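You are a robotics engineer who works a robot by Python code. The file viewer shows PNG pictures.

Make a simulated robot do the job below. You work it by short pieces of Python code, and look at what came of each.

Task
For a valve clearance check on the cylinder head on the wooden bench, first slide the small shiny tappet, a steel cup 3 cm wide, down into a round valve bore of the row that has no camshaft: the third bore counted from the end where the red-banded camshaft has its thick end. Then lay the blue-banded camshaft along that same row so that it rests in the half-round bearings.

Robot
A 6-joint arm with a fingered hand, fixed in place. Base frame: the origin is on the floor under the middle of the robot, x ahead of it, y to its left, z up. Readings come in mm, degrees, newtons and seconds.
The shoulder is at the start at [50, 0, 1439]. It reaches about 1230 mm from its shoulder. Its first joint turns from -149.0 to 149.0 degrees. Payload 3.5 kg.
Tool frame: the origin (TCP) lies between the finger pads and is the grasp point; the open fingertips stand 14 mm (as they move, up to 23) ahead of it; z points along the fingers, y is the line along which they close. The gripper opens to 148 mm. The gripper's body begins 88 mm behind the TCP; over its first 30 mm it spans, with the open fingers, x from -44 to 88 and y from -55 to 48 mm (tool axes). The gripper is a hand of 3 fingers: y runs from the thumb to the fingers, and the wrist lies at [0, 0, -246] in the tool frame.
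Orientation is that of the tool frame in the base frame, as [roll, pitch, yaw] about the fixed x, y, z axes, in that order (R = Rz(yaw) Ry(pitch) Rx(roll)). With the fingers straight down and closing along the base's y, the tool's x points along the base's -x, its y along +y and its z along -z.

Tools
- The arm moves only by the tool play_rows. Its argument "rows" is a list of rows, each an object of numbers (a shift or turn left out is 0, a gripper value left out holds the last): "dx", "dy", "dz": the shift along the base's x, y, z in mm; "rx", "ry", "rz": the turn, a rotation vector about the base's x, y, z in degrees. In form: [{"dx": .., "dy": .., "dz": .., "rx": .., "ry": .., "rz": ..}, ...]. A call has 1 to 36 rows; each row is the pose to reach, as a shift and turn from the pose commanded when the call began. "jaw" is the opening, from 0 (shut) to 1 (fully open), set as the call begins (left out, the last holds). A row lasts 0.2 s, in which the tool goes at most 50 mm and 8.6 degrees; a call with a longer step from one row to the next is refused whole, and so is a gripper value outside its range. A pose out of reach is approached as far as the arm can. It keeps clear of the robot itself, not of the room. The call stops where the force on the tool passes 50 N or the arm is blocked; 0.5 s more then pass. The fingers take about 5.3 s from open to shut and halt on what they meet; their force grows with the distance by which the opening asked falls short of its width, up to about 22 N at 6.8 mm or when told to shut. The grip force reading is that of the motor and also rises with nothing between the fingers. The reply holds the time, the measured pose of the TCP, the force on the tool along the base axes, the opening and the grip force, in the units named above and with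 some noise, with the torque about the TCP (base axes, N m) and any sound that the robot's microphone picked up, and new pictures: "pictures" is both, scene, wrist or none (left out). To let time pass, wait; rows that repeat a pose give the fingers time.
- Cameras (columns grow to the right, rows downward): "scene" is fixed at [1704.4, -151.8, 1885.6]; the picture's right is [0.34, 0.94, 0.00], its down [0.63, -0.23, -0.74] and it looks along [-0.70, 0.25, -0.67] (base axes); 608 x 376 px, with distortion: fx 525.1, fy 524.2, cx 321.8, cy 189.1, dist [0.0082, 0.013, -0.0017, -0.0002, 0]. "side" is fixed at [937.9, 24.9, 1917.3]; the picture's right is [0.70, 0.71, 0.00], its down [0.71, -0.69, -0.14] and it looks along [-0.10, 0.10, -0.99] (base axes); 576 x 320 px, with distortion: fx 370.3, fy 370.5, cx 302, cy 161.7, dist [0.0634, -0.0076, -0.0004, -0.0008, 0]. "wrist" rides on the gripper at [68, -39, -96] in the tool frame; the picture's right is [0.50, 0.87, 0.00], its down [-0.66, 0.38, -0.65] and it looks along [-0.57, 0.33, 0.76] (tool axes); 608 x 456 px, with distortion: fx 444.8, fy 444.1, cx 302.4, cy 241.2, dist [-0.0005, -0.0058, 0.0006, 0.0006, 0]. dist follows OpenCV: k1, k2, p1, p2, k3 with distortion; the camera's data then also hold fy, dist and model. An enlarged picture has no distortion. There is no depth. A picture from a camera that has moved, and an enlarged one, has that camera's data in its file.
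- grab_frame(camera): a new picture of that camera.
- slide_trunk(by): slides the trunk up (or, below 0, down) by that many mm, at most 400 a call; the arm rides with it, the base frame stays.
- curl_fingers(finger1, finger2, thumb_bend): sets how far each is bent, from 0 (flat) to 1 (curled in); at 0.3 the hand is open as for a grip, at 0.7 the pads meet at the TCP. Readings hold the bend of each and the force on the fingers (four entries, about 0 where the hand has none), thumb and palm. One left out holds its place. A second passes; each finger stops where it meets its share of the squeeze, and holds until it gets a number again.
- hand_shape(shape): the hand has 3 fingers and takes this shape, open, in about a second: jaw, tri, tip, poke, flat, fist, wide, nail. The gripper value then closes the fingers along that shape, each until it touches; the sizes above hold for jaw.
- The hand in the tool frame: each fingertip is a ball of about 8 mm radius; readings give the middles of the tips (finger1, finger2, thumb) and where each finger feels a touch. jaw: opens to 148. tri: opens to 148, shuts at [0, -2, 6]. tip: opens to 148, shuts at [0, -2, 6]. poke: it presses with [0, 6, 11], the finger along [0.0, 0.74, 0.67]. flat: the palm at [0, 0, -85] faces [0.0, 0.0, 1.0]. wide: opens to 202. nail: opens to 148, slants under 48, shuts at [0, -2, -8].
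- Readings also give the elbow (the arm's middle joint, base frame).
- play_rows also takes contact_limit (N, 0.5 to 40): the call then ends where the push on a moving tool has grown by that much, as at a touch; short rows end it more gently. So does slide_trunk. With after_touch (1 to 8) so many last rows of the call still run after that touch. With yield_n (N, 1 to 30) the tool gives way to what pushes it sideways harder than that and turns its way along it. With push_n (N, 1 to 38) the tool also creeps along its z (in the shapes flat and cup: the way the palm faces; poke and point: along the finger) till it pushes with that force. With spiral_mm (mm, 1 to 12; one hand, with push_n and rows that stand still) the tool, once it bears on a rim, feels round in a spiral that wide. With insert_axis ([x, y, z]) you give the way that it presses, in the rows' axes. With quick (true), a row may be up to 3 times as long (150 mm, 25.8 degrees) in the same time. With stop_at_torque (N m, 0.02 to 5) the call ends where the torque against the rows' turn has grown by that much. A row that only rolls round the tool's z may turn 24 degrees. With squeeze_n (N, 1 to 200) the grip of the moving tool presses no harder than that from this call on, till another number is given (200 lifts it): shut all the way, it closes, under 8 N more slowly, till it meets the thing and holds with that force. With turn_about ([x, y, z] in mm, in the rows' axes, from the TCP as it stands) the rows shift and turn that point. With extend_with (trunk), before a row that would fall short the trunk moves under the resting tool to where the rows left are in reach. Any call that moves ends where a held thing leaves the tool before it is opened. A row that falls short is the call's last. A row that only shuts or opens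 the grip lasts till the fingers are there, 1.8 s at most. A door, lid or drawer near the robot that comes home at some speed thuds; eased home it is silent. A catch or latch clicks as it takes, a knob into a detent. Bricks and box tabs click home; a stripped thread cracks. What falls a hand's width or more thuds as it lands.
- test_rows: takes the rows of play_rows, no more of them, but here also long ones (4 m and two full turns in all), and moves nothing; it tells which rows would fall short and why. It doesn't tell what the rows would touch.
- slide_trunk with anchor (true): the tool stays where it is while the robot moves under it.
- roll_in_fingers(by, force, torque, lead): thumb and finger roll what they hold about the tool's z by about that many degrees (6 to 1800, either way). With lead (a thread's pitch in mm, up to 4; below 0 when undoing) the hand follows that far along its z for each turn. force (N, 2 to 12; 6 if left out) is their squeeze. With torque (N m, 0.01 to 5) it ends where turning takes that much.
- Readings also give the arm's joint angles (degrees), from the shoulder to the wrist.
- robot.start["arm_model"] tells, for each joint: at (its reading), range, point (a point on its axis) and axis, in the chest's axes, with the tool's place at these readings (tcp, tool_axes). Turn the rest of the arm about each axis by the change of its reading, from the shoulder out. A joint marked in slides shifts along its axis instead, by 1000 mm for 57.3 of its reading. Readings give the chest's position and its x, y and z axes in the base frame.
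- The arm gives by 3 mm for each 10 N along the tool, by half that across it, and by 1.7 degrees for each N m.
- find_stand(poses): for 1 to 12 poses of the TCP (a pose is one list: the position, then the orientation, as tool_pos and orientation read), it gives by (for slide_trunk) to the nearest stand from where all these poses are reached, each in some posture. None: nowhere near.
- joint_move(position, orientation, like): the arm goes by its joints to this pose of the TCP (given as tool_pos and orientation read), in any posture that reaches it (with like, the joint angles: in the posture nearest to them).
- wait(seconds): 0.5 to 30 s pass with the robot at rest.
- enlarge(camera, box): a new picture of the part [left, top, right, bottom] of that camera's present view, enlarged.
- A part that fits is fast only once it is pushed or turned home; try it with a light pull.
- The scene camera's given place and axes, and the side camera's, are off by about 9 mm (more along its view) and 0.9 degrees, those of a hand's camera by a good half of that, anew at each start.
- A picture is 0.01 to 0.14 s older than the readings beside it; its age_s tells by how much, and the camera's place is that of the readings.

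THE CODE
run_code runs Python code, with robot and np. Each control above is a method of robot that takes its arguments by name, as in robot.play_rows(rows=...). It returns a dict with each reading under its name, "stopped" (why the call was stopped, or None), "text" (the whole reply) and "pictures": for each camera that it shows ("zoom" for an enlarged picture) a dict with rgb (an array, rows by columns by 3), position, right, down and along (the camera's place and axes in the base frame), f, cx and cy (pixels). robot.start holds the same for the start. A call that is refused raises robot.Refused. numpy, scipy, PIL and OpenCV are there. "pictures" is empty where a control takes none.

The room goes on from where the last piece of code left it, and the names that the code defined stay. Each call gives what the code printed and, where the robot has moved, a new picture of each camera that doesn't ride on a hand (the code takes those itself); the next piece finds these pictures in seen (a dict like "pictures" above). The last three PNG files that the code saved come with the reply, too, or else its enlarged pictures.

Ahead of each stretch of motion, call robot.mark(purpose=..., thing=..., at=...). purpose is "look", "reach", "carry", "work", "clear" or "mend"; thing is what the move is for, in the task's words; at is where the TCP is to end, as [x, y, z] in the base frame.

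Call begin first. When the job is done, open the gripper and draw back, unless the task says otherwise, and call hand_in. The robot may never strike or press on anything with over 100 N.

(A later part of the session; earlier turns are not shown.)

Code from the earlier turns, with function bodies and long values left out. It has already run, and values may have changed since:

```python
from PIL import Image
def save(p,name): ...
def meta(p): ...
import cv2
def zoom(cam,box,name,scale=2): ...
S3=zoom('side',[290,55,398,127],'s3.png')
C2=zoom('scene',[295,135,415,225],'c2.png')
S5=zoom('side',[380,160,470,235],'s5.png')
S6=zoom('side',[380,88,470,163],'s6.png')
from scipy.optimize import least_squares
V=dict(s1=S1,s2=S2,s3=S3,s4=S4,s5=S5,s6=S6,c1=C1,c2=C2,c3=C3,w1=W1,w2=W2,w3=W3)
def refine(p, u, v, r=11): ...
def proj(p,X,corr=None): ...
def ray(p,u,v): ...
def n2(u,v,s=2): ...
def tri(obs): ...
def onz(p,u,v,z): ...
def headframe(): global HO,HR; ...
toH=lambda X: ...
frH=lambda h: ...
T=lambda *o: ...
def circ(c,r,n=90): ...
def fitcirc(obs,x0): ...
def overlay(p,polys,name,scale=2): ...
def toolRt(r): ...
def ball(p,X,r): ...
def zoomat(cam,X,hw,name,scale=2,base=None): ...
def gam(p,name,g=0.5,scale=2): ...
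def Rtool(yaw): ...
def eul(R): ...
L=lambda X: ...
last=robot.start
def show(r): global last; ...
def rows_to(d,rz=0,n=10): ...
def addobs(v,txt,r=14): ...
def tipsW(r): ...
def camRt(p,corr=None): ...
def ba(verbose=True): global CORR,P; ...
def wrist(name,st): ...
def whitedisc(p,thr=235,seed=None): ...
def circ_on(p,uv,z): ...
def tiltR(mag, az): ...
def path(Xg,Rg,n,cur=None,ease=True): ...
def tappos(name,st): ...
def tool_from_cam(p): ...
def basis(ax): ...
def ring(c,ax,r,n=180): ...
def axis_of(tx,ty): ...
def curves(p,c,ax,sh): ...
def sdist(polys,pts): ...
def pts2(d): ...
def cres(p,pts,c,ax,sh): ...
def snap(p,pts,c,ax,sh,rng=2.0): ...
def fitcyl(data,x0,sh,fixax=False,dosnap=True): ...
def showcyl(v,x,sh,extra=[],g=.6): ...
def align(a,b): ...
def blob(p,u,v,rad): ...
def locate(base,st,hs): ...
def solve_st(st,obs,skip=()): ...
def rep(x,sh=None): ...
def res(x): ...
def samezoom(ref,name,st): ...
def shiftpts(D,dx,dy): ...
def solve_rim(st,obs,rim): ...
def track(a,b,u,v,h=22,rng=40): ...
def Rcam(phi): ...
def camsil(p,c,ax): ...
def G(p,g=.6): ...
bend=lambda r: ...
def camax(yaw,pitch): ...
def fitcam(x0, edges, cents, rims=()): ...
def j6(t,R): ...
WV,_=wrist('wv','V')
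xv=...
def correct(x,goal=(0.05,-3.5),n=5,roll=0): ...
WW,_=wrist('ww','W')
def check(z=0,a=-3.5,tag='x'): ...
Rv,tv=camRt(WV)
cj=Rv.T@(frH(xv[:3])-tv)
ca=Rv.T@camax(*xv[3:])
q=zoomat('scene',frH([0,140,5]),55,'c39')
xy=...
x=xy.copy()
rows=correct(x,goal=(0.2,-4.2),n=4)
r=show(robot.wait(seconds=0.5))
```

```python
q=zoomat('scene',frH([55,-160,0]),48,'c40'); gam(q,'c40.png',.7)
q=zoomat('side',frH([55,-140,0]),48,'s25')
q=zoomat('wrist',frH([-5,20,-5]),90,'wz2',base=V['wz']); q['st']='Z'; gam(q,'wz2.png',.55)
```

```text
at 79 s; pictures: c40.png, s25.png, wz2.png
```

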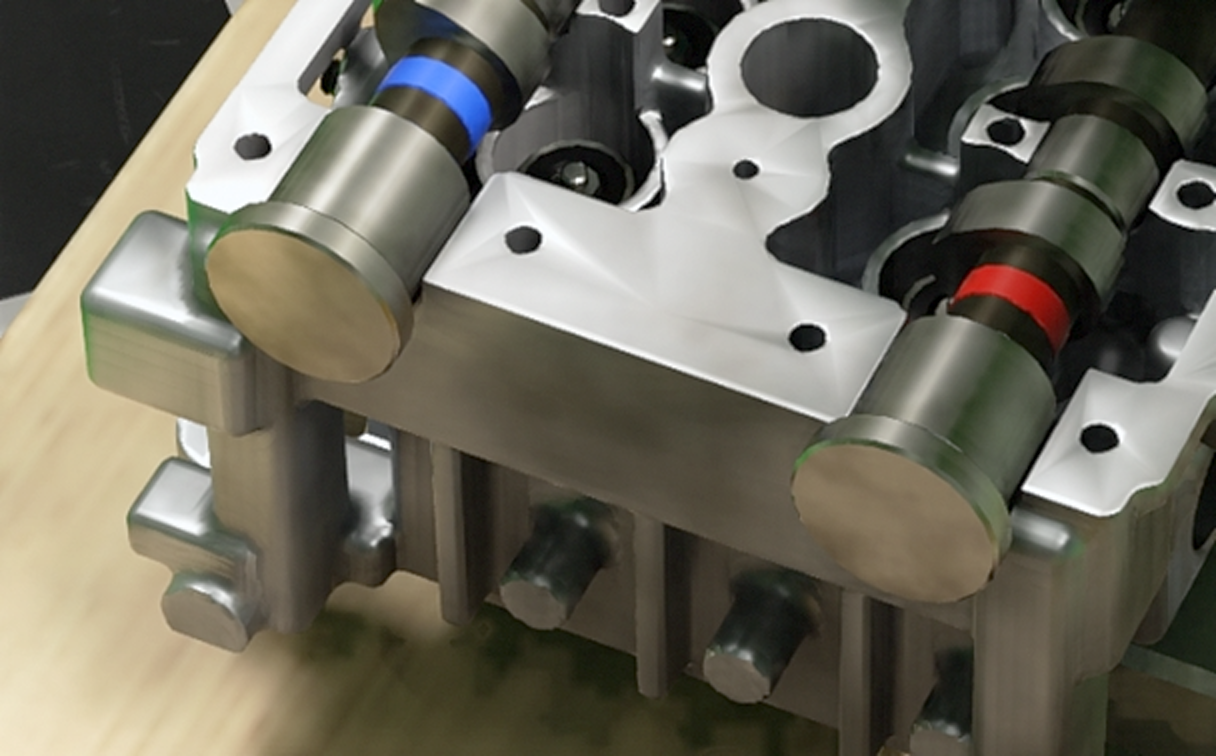

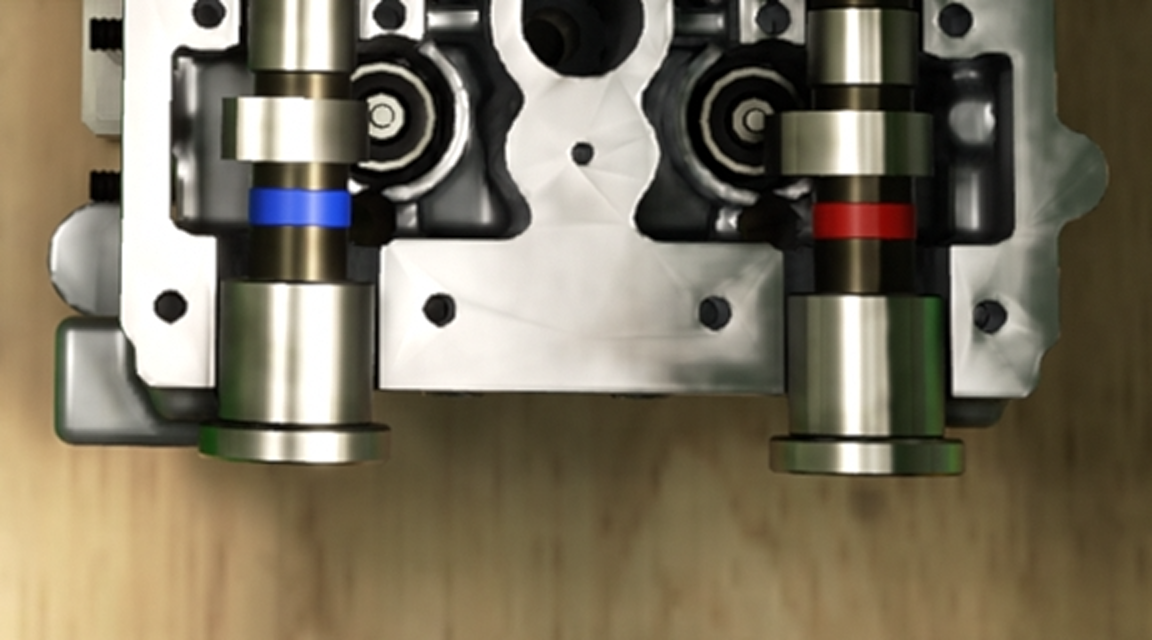

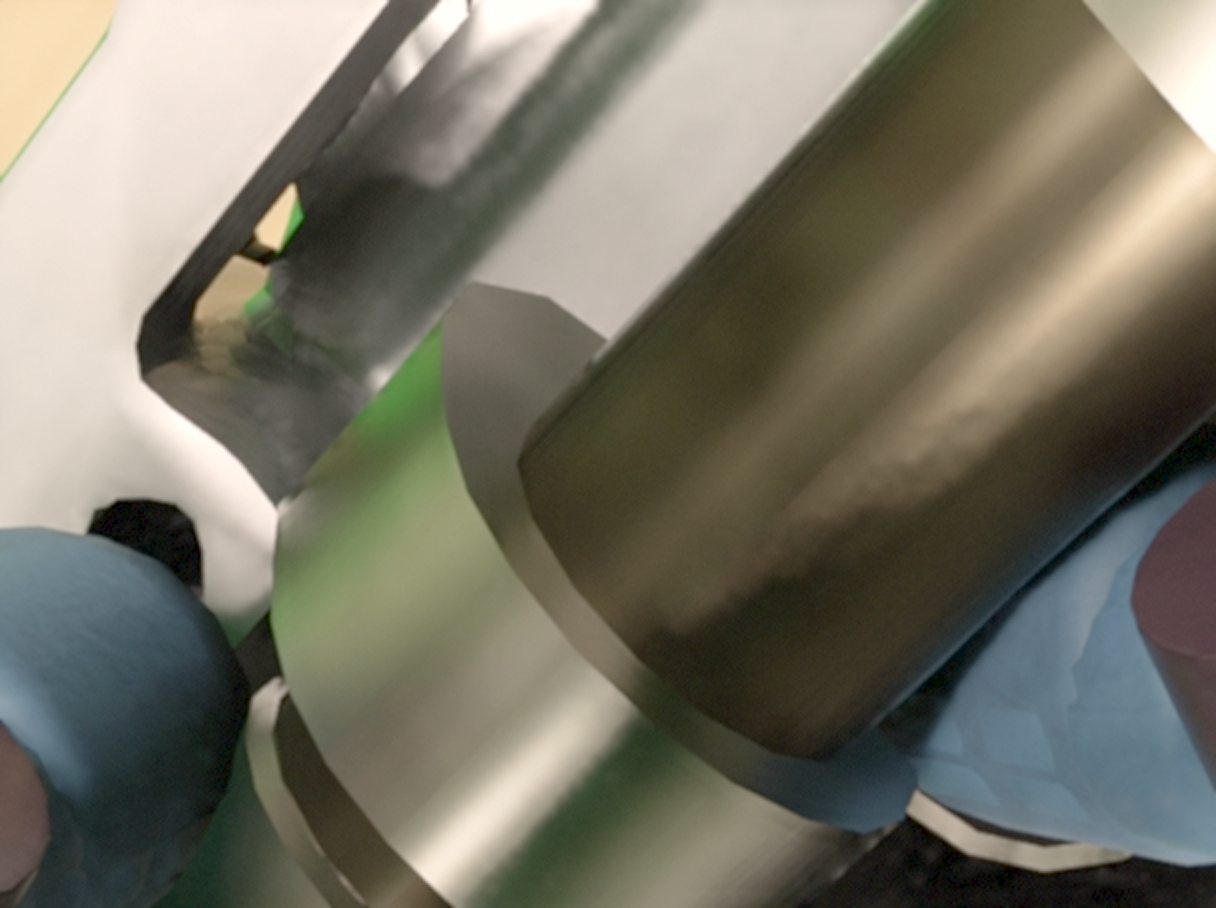

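```python
def flange(cv,pts,sv,uL,vL,uR,vR,ue,ve,x0):
    def res(x):
        c=frH(x[:3]); r=list(sdist([proj(V[cv],ring(c,HR[:,1],x[3]))],(np.array(pts,float)+.5)/2-.5)[0]*.35)
        pl=toH(onz(V[sv],*n2(uL,vL),c[2])); pr=toH(onz(V[sv],*n2(uR,vR),c[2])); pe=toH(onz(V[sv],*n2(ue,ve),c[2]+18.5))
        return np.array(r+[2*((pl[0]+pr[0])/2-x[0]),2*(pe[1]-x[1])])
    s=least_squares(res,[*x0,18.5]); print(s.x,s.fun); return s.x
fb=flange('c40',[(208,272),(225,238),(262,227),(320,245),(370,283),(397,335),(380,371),(345,382),(290,367),(240,328)],'s25',200,440,390,443,295,462,[0,-168,2])
fr=flange('c40',[(795,488),(815,452),(855,444),(915,462),(968,505),(997,555),(980,591),(945,602),(885,588),(828,545)],'s25',770,453,965,456,868,475,[111,-168,0])
solve_st('Z',[(n,V['wz'],*n2(u,v),0) for n,u,v in [('L2',572,101),('H2',749,732),('BI0',346,864),('BI2',699,488),('BI3',1152,77),('BI1',442,722)]])
x0=[1.7,-4,4.5,.7,1]
xz=fitcam(x0,[('szb',603,100,9.4),('s25',252,255,9.4),('s25',348,257,9.4),('s25',220,350,15),('s25',373,352,15),('szb',539,550,9.4),
('wz2',830,100,9.4),('wz2',600,362,9.4),('wz2',1150,472,9.4),('wz2',900,702,9.4),('wz',415,562,9.4),('wz',490,619,9.4)],[('c40',*((proj(V['c40'],frH(fb[:3]))+.5)*2-.5),-163.4)],[('szb',577,76,203.5,9.4),('s25',295,462,-163.4,18.5),('s25',297,282,-129.4,15)])
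c=frH(xz[:3]); ax=camax(*xz[3:])
for u,v in [(442,322),(470,283),(548,295),(605,340),(446,405),(468,490),(540,600),(700,755),(865,833),(915,780)]:
    t,d=ray(V['wz2'],*n2(u,v)); X=t+d*((c+25.3*ax-t)@ax)/(d@ax); h=(X-c-25.3*ax)@HR; print(toH(X),'r',round(np.hypot(h[0],h[2]),1),'from down toward -b',round(np.degrees(np.arctan2(-h[0],-h[2]))))
for nm,o in dict(l1=('s7',470,262,'c4',531,264,'wi1',1040,80),l2=('s7',468,166,'w4',592,292),l3=('s7',376,262,'c4',440,238)).items():
    X,e=T(*o); print(nm,toH(X),e)
```

```text
[  -0.04 -167.16    0.21   17.96] [-0.02  0.46  0.01 -0.   -0.3  -0.56  0.04 -0.1   0.05  0.41 -0.58 -0.36]
[ 111.73 -168.37   -0.79   18.06] [-0.07 -0.18 -0.07  0.2   0.53 -0.49 -0.32 -0.16  0.27  0.85 -0.34 -0.21]
Z [ 0.27 -0.18 -0.81 -0.09  0.02 -0.17] sd [0.35 0.32 0.14 0.11 0.13 0.08] {'L2': [0.02, 0.1], 'H2': [-0.15, -0.07], 'BI0': [0.04, 0.11], 'BI2': [0.0, 0.04], 'BI3': [0.06, -0.06], 'BI1': [-0.04, -0.13]}
J2 b,a,z yaw pitch [ 1.83 -3.73  2.42  0.73  0.83] sd [0.12 0.19 0.54 0.05 0.16] res [ 0.01 -0.14  0.18  0.14 -0.2  -0.16  0.33  0.21  0.13  0.12 -0.02 -0.45  0.11 -0.04 -0.1   0.04 -0.01 -0.05]
[-13.4   21.7    7.59] r 16.3 from down toward -b 107
[-14.48  21.8    1.67] r 16.7 from down toward -b 86
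[-12.38  21.86  -4.77] r 16.4 from down toward -b 63
[-9.19 21.84 -6.11] r 14.4 from down toward -b 52
[-10.13  21.56  13.94] r 16.6 from down toward -b 132
[-6.68 21.45 18.6 ] r 18.1 from down toward -b 151
[-1.52 21.35 21.18] r 18.8 from down toward -b 169
[ 7.06 21.25 20.58] r 18.5 from down toward -b -165
[14.16 21.25 13.88] r 16.3 from down toward -b -133
[14.63 21.37  5.33] r 12.7 from down toward -b -102
l1 [-10.72  -3.69 -23.49] [7.64, 4.38, 9.12]
l2 [ -5.76   9.4  -13.74] [0.67, 0.67]
l3 [-23.17  -9.61 -13.13] [0.22, 0.22]
at 79 s; pictures: none, as the robot has not moved
```

```python
q=zoomat('side',frH([50,180,5]),48,'s26')
# lengths from known heights
pt=toH(onz(S6,*n2(487,48.5),HO[2]-110.7+9.4)); pe=toH(onz(S5,*n2(520,595),HO[2]-110.7+18.5)); print('blue on stand',pt,pe,pt[1]-pe[1])
pt=toH(onz(V['s23'],*n2(846,207),HO[2]-.8+9.4)); print('red',pt,pt[1]-fr[1])
for z in (4,6,8,10,12): print(z,'Y',toH(onz(V['s23'],*n2(381,181),HO[2]+z+9.4)),toH(onz(V['s24'],*n2(575,573),HO[2]+23))[1],'Z',toH(onz(V['szb'],*n2(577,76),HO[2]+z+9.4)),fb[1])
Image.fromarray(np.hstack([cv2.resize(G(C2,.7)['rgb'][15:165,200:350],None,fx=4,fy=4,interpolation=cv2.INTER_CUBIC),cv2.resize(G(S3,.7)['rgb'][30:180,110:260],None,fx=4,fy=4,interpolation=cv2.INTER_CUBIC)])).save('o.png')
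```

```text
blue on stand [ 261.18  182.05 -101.3 ] [ 258.49 -182.59  -92.2 ] 364.6402835513609
red [111.28 195.95   8.6 ] 364.32041245598737
4 Y [  4.6 199.3  13.4] -168.49979356670903 Z [  4.54 200.1   13.4 ] -167.1574629119414
6 Y [  4.51 198.52  15.4 ] -168.49979356670903 Z [  4.45 199.31  15.4 ] -167.1574629119414
8 Y [  4.43 197.74  17.4 ] -168.49979356670903 Z [  4.36 198.53  17.4 ] -167.1574629119414
10 Y [  4.34 196.96  19.4 ] -168.49979356670903 Z [  4.28 197.75  19.4 ] -167.1574629119414
12 Y [  4.25 196.18  21.4 ] -168.49979356670903 Z [  4.19 196.97  21.4 ] -167.1574629119414
at 79 s; pictures: s26.png, o.png
```

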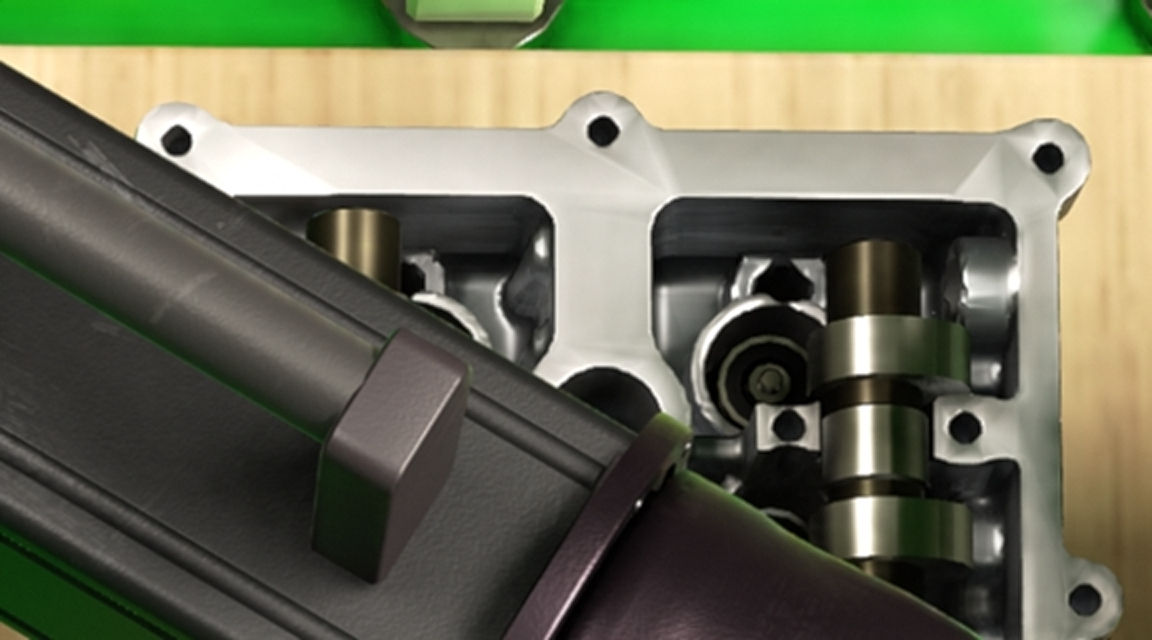

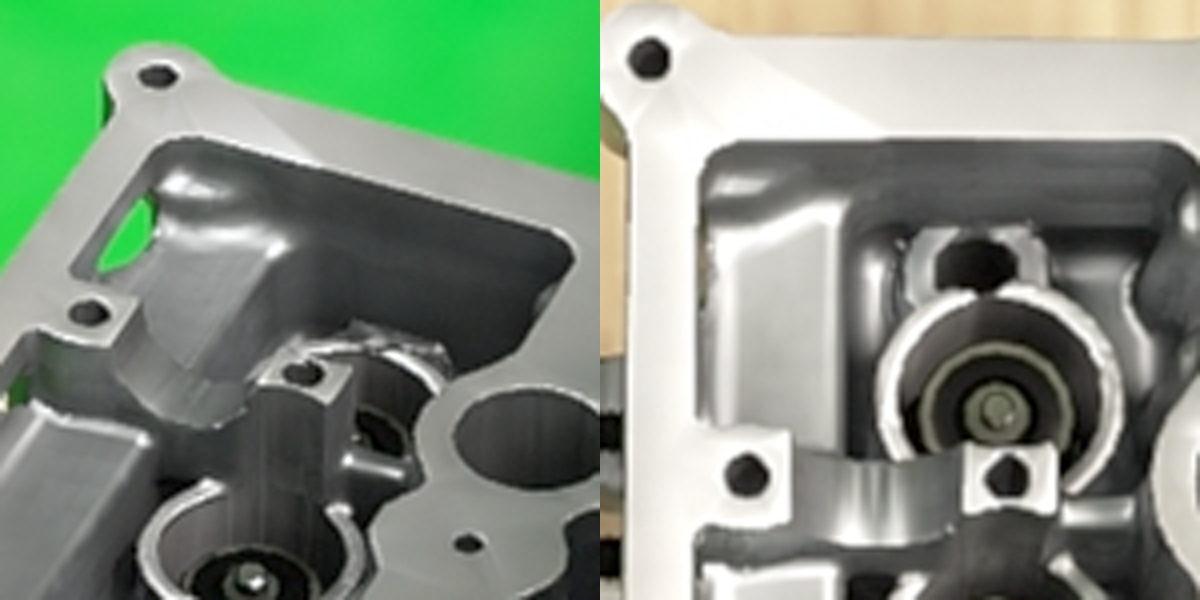

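```python
x=np.array([1.85,-3.8,5.5,.7,1.85])
rows=correct(x,goal=(1.5,-3.8),n=4)
r=show(robot.play_rows(rows=rows+[rows[-1]]*2)); RZ2=r
check(z=0,a=-4.2,tag='aa')
```

```text
-112.3760429629226 {'dx': -0.3417415532742325, 'dy': -0.1744512846389341, 'dz': -0.041248581419922645, 'rx': -1.3093802710793607, 'ry': -1.3067834751918155, 'rz': 0.6997567521444581}
time: 80.9
tool_pos: [859.2, 151.4, 1044.7]
orientation: [-153.8, -3.1, 142.7]
force: [1.7, 1.9, -4.3]
mean force: [3.91, 2.9, 0.31]
ft_torque: [0.02, 0.05, -0.12]
grip_width: 26.7
grasp_force: 15.4
shape: fingers
bend: [0.57, 0.54, 0.7]
finger forces: [12.8, 8.0, 0.0, 0.0, 9.8, 0.0]
fingertips: [[25.0, 21.0, 7.1], [-33.2, 16.6, 6.9], [0.1, -11.8, 7.6]]
touch: [[22.8, 17.5, 5.7], [-29.9, 12.3, 7.0], [-0.6, -8.4, 6.5]]
joint angles: [-14.5, 0.0, 13.6, 13.6, -14.7, -112.2, -41.7]
elbow: [837.7, 205.0, 1263.8]
joints allow a turn about the tool's z of: [210.0, -130.0]
trunk travel left (down, up): [-777.0, 193.0]
chest position: [0.9, 0.3, 1265.8]
chest axes: [[1.0, 0.0003, -0.0006], [-0.0003, 1.0, -0.0004], [0.0006, 0.0004, 1.0]]
at 81 s; pictures: scene, side, waa.png, caa.png, saa.png
```

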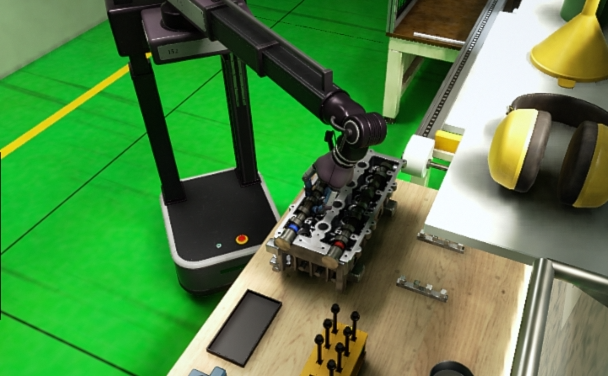

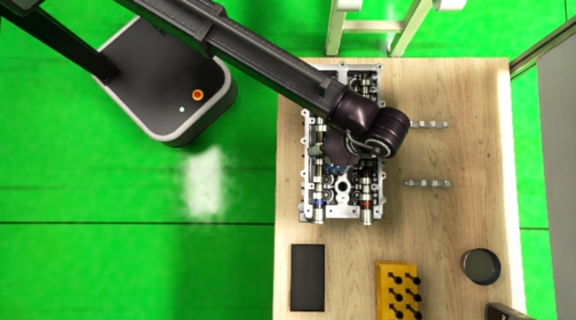

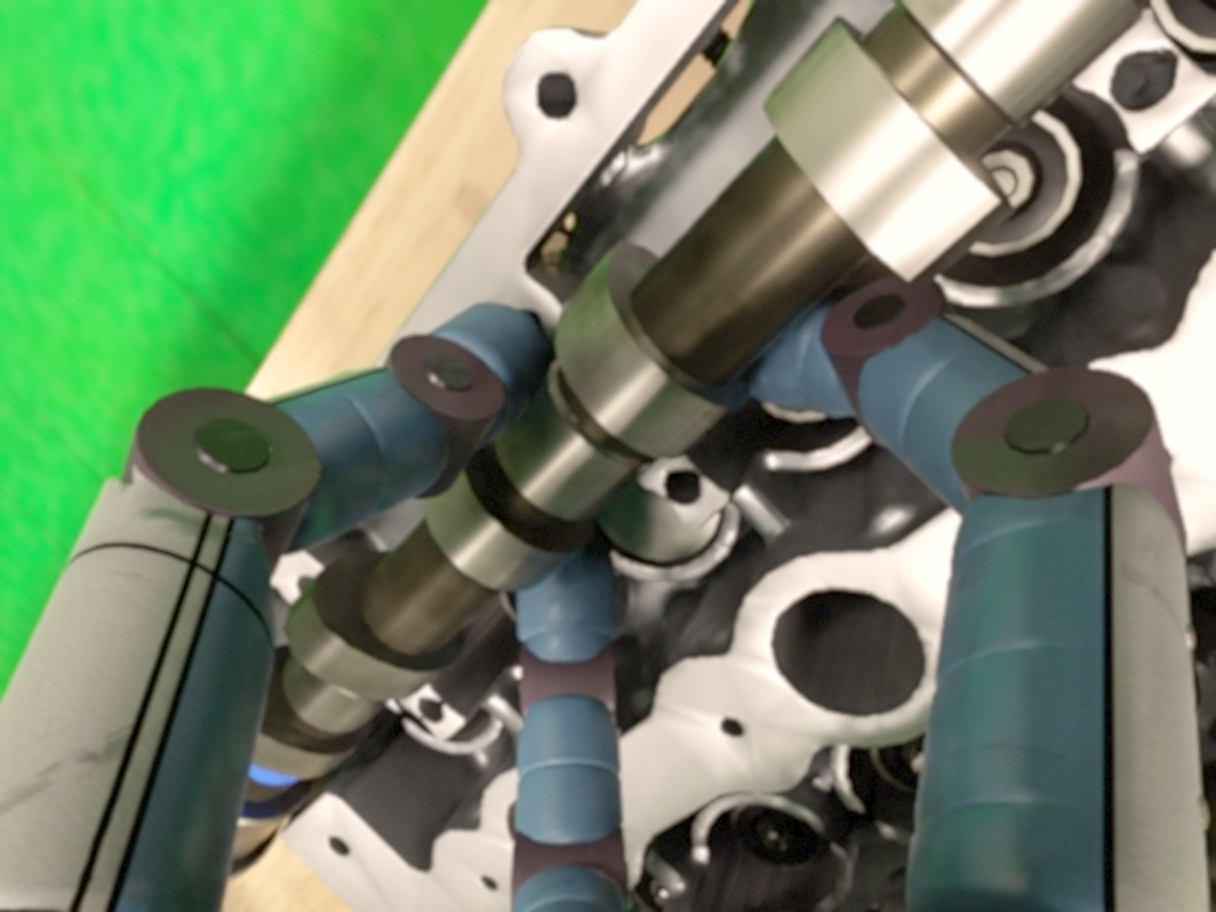

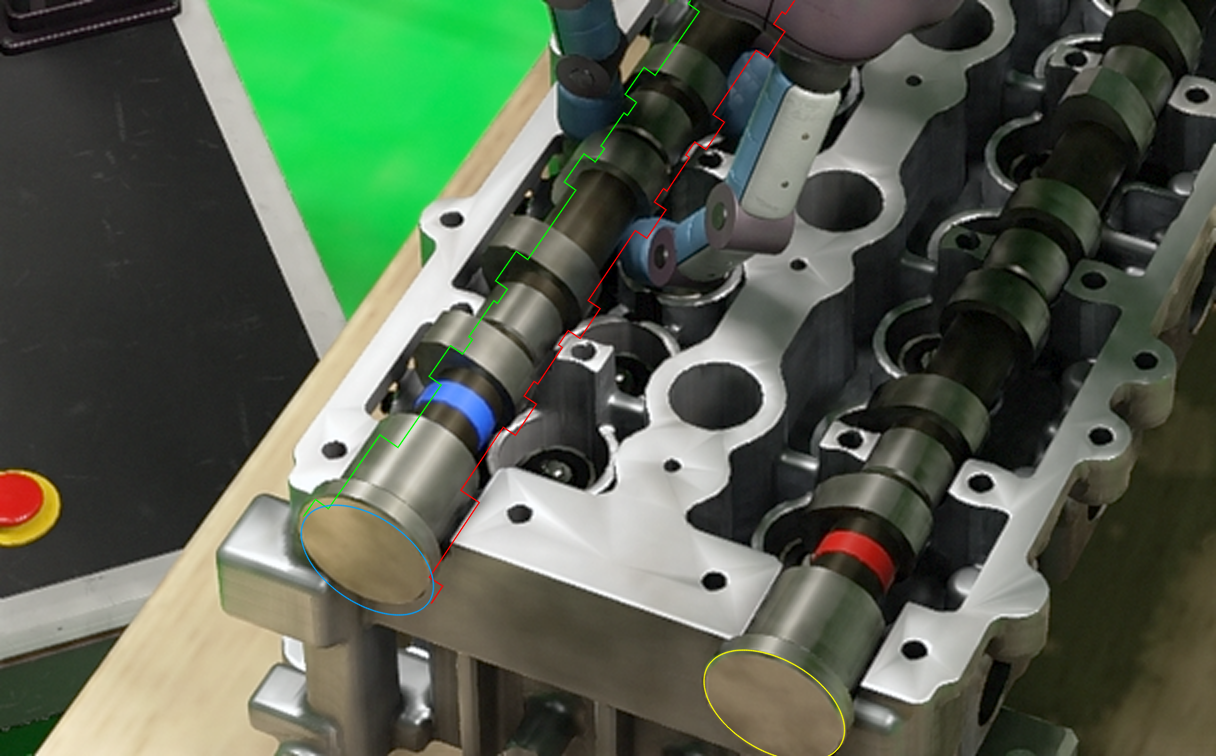

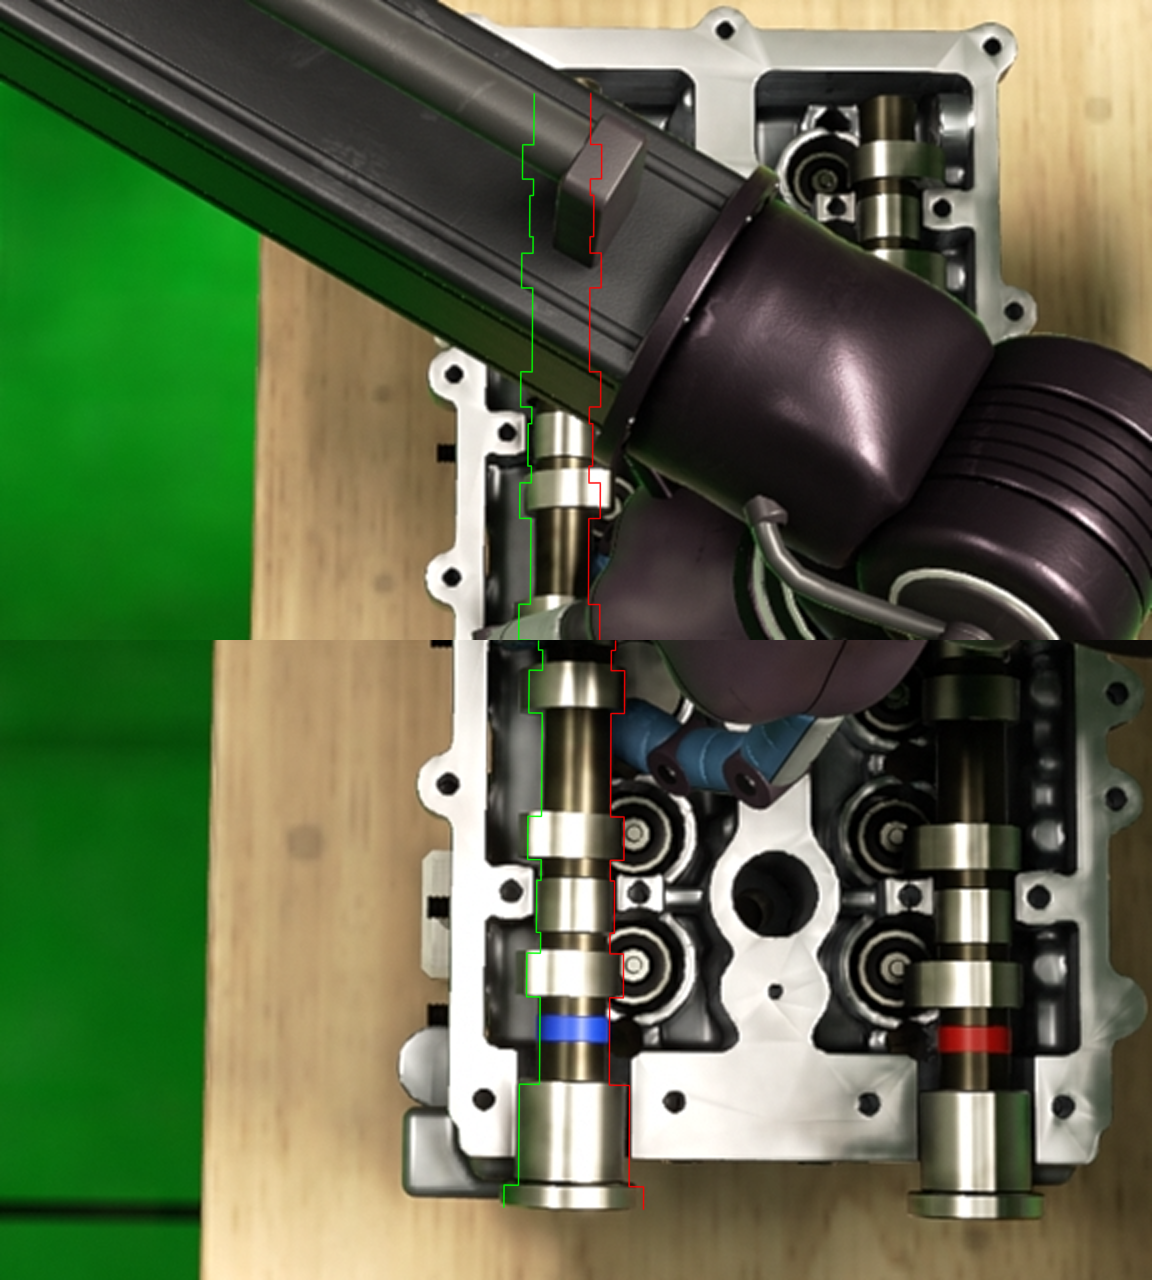

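```python
check(z=-0.8,a=-3.7,tag='n1')
```

```text
at 81 s; pictures: wn1.png, cn1.png, sn1.png
```

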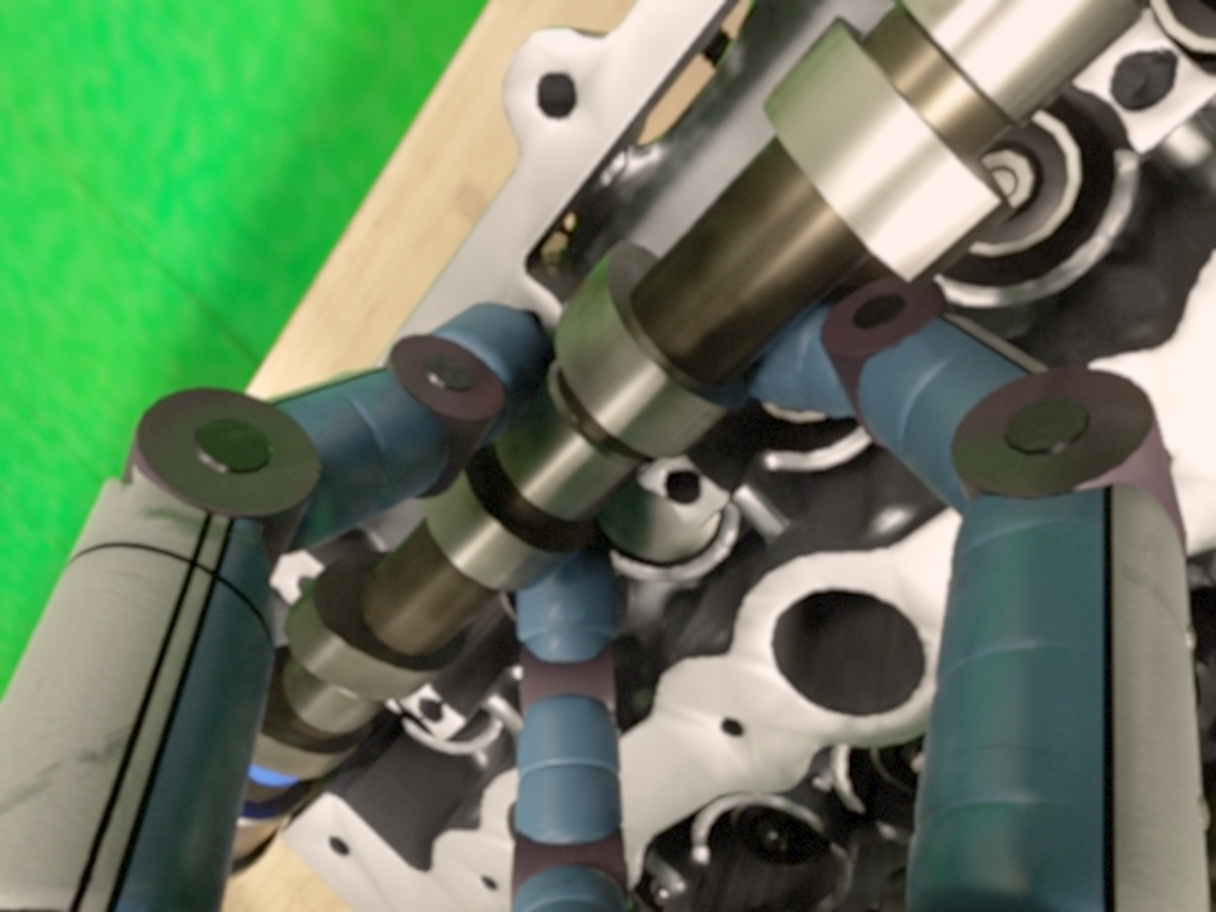

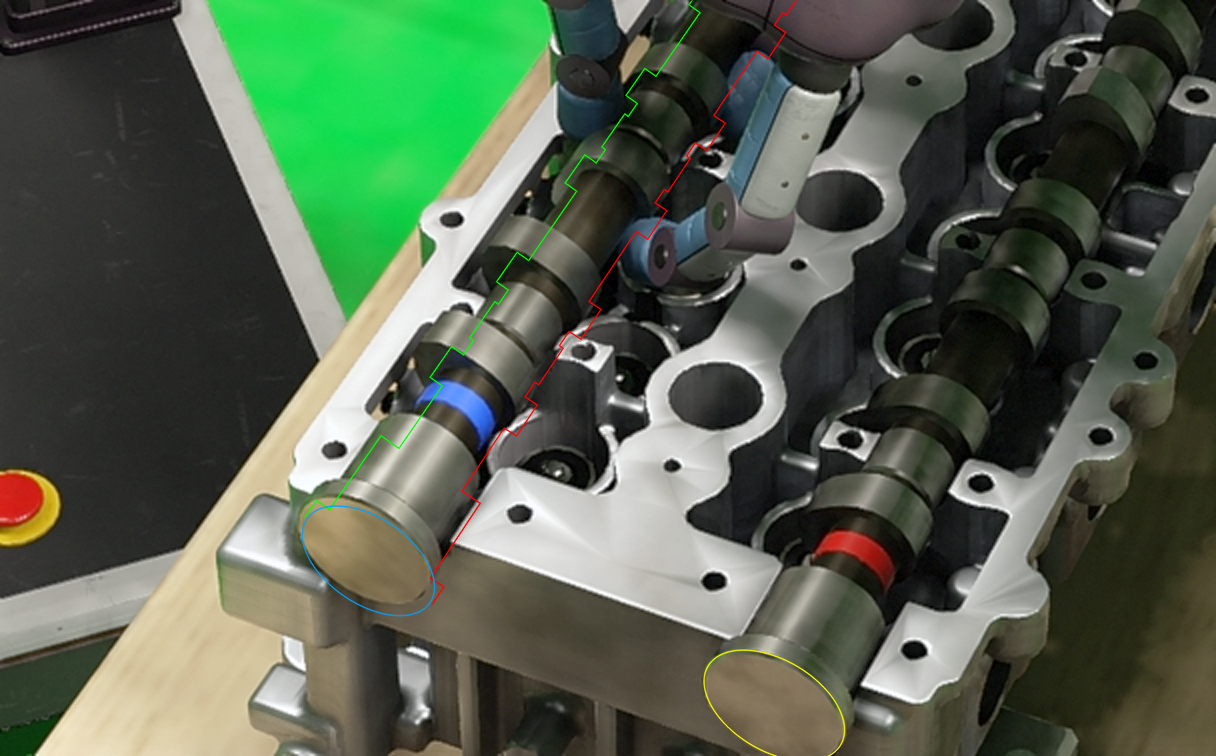

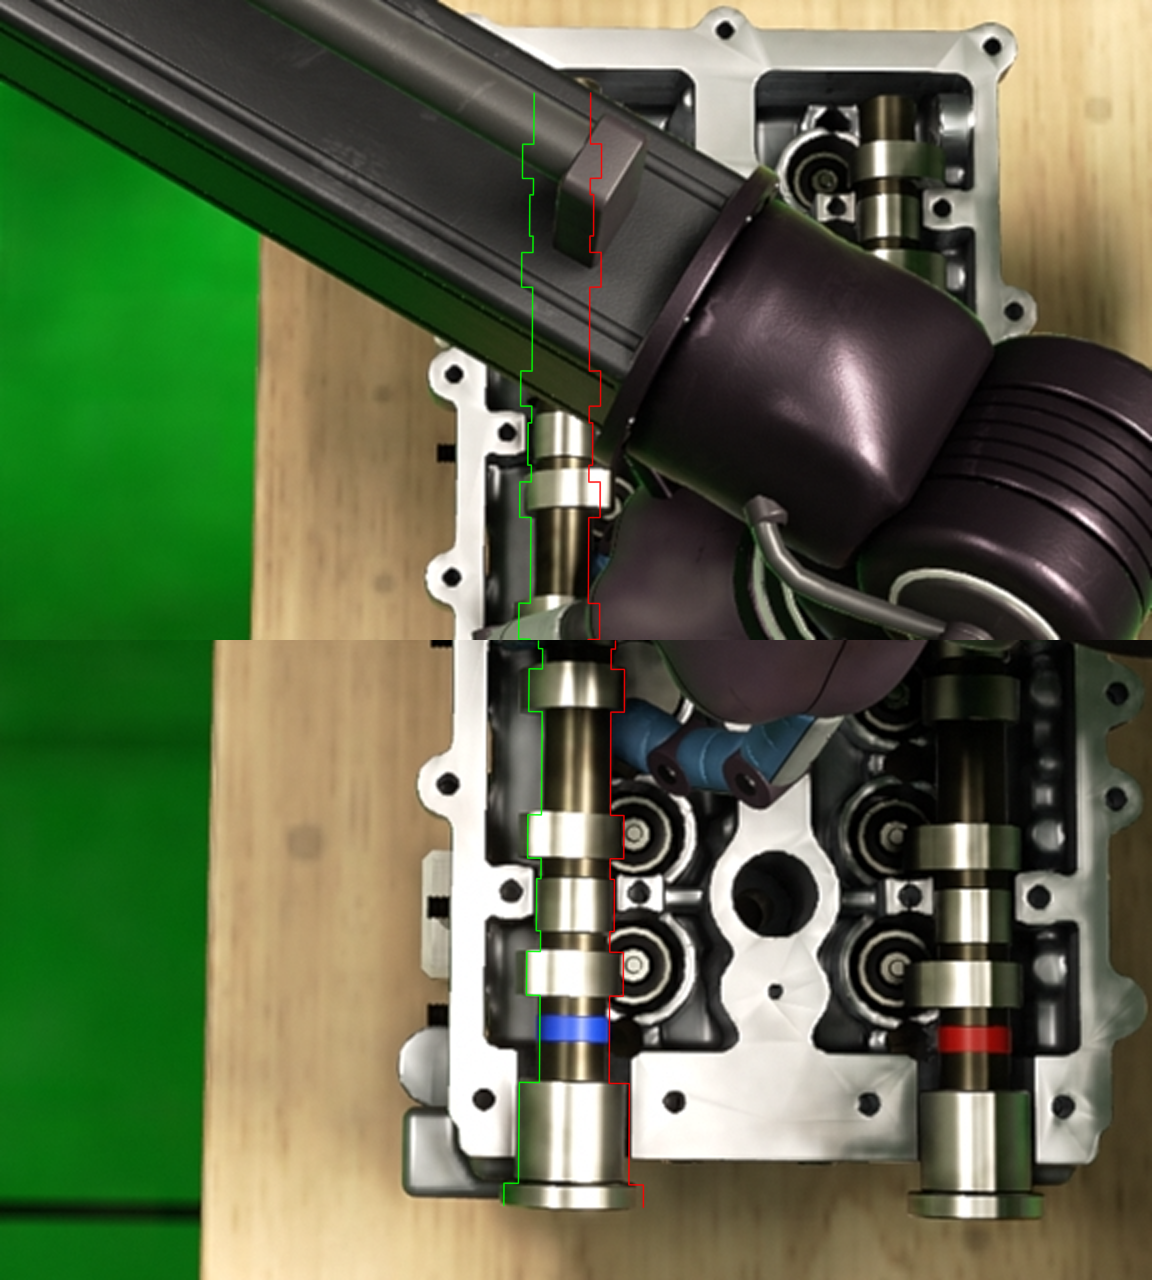

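```python
rs=[(v['time'],k) for k,v in list(globals().items()) if isinstance(v,dict) and 'tool_pos' in v and 'time' in v]
for t_,k in sorted(rs):
    v=globals()[k]
    if t_>55: print(k,t_,np.round(toH(np.array(v['tool_pos'])),1),v['orientation'],v.get('bend'),v.get('fingertips'),np.round(HR.T@np.array(v.get('mean force',v['force'])),1),np.round(HR.T@np.array(v['ft_torque']),2),v.get('finger forces'))
print([k for k in V][-40:])
print(np.round([toH(x) for x in tipsW(last)],1))
F=[];Tq=[];P=[];O=[]
for i in range(12):
    p=robot.grab_frame(camera='wrist')
    if 'force' in p: F.append(p['force']);Tq.append(p['ft_torque']);P.append(p['tool_pos']);O.append(p['orientation'])
print(p.keys())
if F: print(np.mean(F,0)@HR,np.std(F,0),np.mean(Tq,0)@HR,np.std(Tq,0),toH(np.mean(P,0)),np.mean(O,0))
q=robot.enlarge(camera='wrist',box=[220,80,380,200])['pictures']['zoom']; gam(q,'z1.png',.5)
q=zoomat('scene',frH([-5,0,5]),28,'z2'); gam(q,'z2.png',.5)
```

```text
RT 60.4 [262.4 -14.9 -95.4] [155.3, 0.1, 135.4] [0.56, 0.55, 0.68] [[28.8, 17.8, 8.2], [-30.3, 17.4, 6.8], [-0.4, -14.7, 8.0]] [ -0.7   0.6 -10.1] [-0.11  0.02  0.1 ] [7.6, 9.6, 0.1, 0.0, 18.9, 0.0]
RU 62.6 [262.6 -14.6  68.3] [155.2, 0.1, 135.1] [0.56, 0.55, 0.69] [[26.8, 19.1, 7.4], [-31.5, 15.7, 6.9], [-0.4, -14.7, 8.0]] [ -0.6   0.2 -10. ] [-0.06  0.05  0.03] [8.5, 10.3, 0.0, 0.1, 18.5, 0.0]
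RV 70.2 [ 2.6 -2.1 43.4] [-153.9, -3.6, 138.7] [0.56, 0.54, 0.69] [[25.9, 23.2, 7.9], [-33.0, 17.0, 7.2], [0.1, -11.5, 6.4]] [-0.4  0.6 -9.9] [-0.06  0.01 -0.01] [12.2, 11.5, 0.0, 0.0, 14.4, 0.0]
RW 73.9 [-1.1 -2.1 23. ] [-153.8, -5.2, 141.3] [0.56, 0.54, 0.69] [[25.9, 23.2, 7.9], [-33.0, 17.0, 7.2], [0.1, -11.5, 6.4]] [  0.6   0.1 -10.5] [-0.06  0.01  0.03] [12.2, 11.5, 0.1, 0.0, 14.3, 0.1]
RX 75.5 [ 0.2 -3.5 13.4] [-153.8, -5.4, 141.1] [0.56, 0.54, 0.68] [[25.8, 23.2, 7.2], [-33.0, 17.0, 7.2], [-0.1, -10.8, 6.2]] [  0.3  -0.6 -10.6] [-0.09  0.06  0.03] [13.0, 11.7, 0.0, 0.0, 14.9, 0.1]
RY 76.3 [-0.6 -3.5 14.6] [-153.8, -5.2, 141.3] [0.55, 0.54, 0.68] [[25.8, 23.2, 7.2], [-33.7, 18.2, 6.7], [-0.1, -10.8, 6.2]] [  0.   -0.1 -10.2] [-0.07  0.01 -0.03] [12.9, 11.6, 0.0, 0.0, 14.8, 0.0]
RZ 79.1 [-2.2 -2.6 10.7] [-153.7, -4.8, 141.7] [0.56, 0.54, 0.68] [[24.1, 24.3, 7.0], [-33.5, 18.4, 8.5], [0.6, -9.7, 5.9]] [ 1.8 -1.   4. ] [ 0.05  0.02 -0.04] [12.8, 11.2, 0.1, 0.1, 18.8, 0.0]
RZ2 80.9 [ 0.7 -0.5 10.6] [-153.8, -3.1, 142.7] [0.57, 0.54, 0.7] [[25.0, 21.0, 7.1], [-33.2, 16.6, 6.9], [0.1, -11.8, 7.6]] [ 4.8 -0.7  0.3] [ 0.05  0.02 -0.12] [12.8, 8.0, 0.0, 0.0, 9.8, 0.0]
last 80.9 [ 0.7 -0.5 10.6] [-153.8, -3.1, 142.7] [0.57, 0.54, 0.7] [[25.0, 21.0, 7.1], [-33.2, 16.6, 6.9], [0.1, -11.8, 7.6]] [ 4.8 -0.7  0.3] [ 0.05  0.02 -0.12] [12.8, 8.0, 0.0, 0.0, 9.8, 0.0]
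r 80.9 [ 0.7 -0.5 10.6] [-153.8, -3.1, 142.7] [0.57, 0.54, 0.7] [[25.0, 21.0, 7.1], [-33.2, 16.6, 6.9], [0.1, -11.8, 7.6]] [ 4.8 -0.7  0.3] [ 0.05  0.02 -0.12] [12.8, 8.0, 0.0, 0.0, 9.8, 0.0]
['s18', 's19', 's20', 'c37', 'ww', 'c38', 's21', 's22', 'wx', 'cx', 'sx', 'sxa', 'sxb', 'wy', 'cy', 'sy', 'sya', 'syb', 's23', 's24', 'c39', 'wz', 'cz', 'sz', 'sza', 'szb', 'c40', 's25', 'wz2', 's26', 'waa', 'caa', 'saa', 'saaa', 'saab', 'wn1', 'cn1', 'sn1', 'sn1a', 'sn1b']
[[ 12.7  27.2  -3.7]
 [ 16.8 -31.   -4.7]
 [-13.2  -2.2   9. ]]
dict_keys(['stopped', 'text', 'taken', 'pictures'])
at 81 s; pictures: z1.png, z2.png
```

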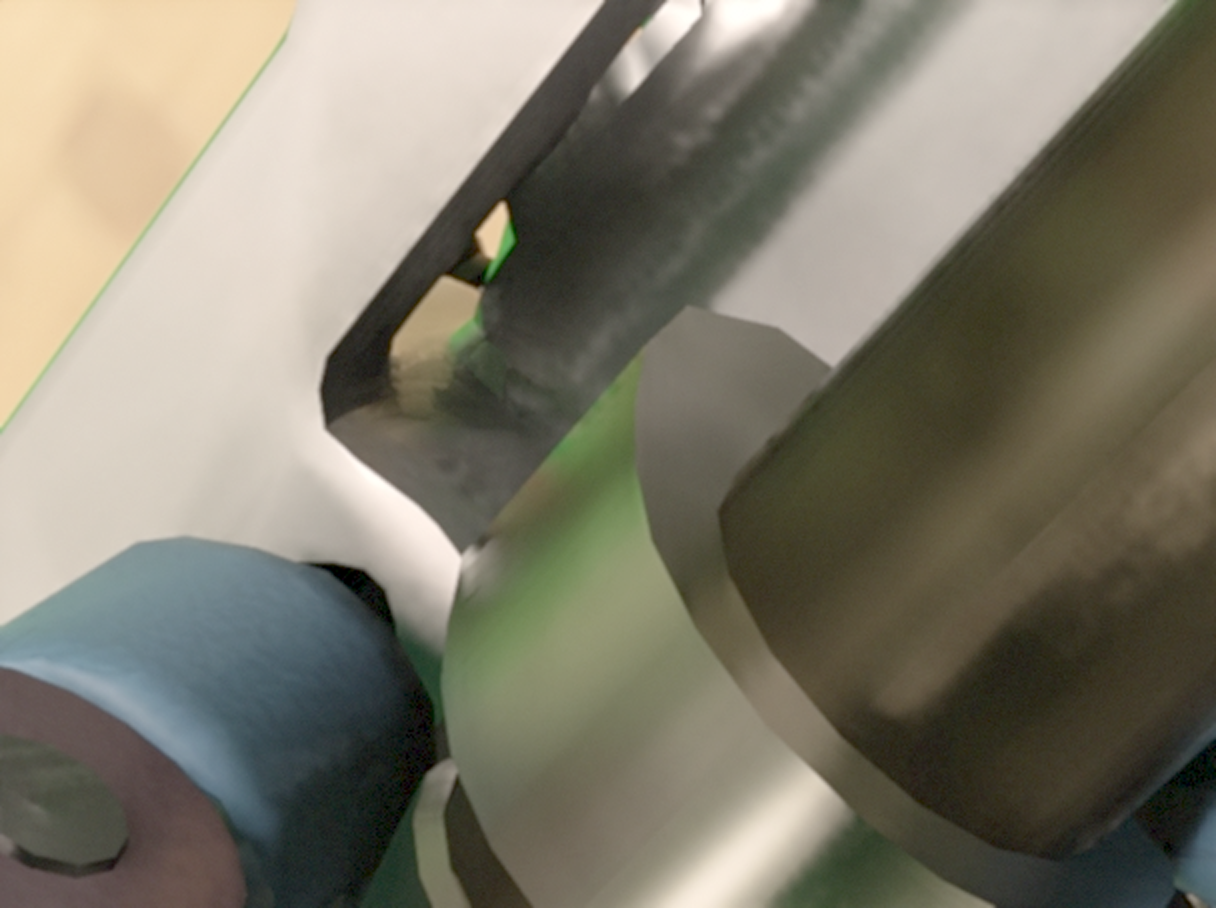

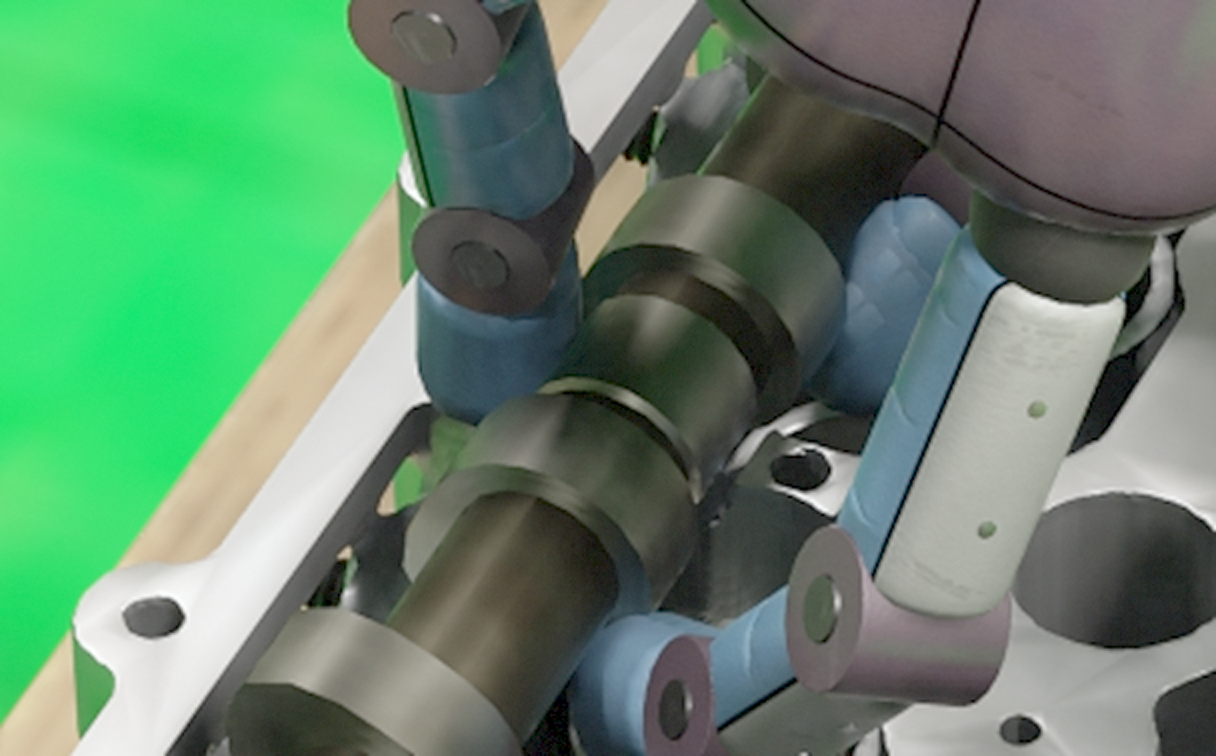

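```python
d=HR[:,1]*3.5
robot.mark(purpose='carry',thing='blue-banded camshaft',at=[float(x) for x in np.array(last['tool_pos'])+d])
rows=rows_to(d,0,4); rows+= [rows[-1]]
RA1=show(robot.play_rows(rows=rows))
def st(v): print(np.round(toH(np.array(v['tool_pos'])),1),'F',np.round(HR.T@np.array(v.get('mean force',v['force'])),1),'T',np.round(HR.T@np.array(v['ft_torque']),2),'\n',np.round([toH(x) for x in tipsW(v)],1))
st(RA1)
check(z=-0.8,a=0,tag='n2')
```

```text
time: 82.6
tool_pos: [856.2, 151.6, 1044.4]
orientation: [-153.6, -2.9, 142.5]
force: [0.9, 0.8, -6.5]
ft_torque: [-0.05, 0.0, -0.07]
grip_width: 24.4
grasp_force: 12.8
shape: fingers
bend: [0.58, 0.55, 0.69]
finger forces: [11.7, 4.2, 0.0, 0.0, 9.6, 0.1]
fingertips: [[22.2, 21.0, 6.5], [-30.0, 20.2, 6.4], [0.4, -11.7, 6.6]]
touch: [[20.4, 17.9, 4.8], [-29.1, 13.6, 7.0], [-0.6, -5.7, 4.9]]
joint angles: [-14.6, 0.0, 13.5, 13.5, -14.9, -112.2, -41.6]
elbow: [835.9, 204.4, 1263.8]
joints allow a turn about the tool's z of: [210.0, -130.0]
trunk travel left (down, up): [-777.0, 193.0]
chest position: [0.9, 0.2, 1265.8]
chest axes: [[1.0, 0.0002, -0.0005], [-0.0002, 1.0, -0.0003], [0.0005, 0.0003, 1.0]]
[-1.3  1.8 10.3] F [ 1.2 -0.1 -6.5] T [-0.04  0.04 -0.07] 
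 [[ 11.4  26.6  -3.7]
 [ 17.6 -25.2  -5.9]
 [-14.7   0.4   9.6]]
at 83 s; pictures: scene, side, wn2.png, cn2.png, sn2.png
```

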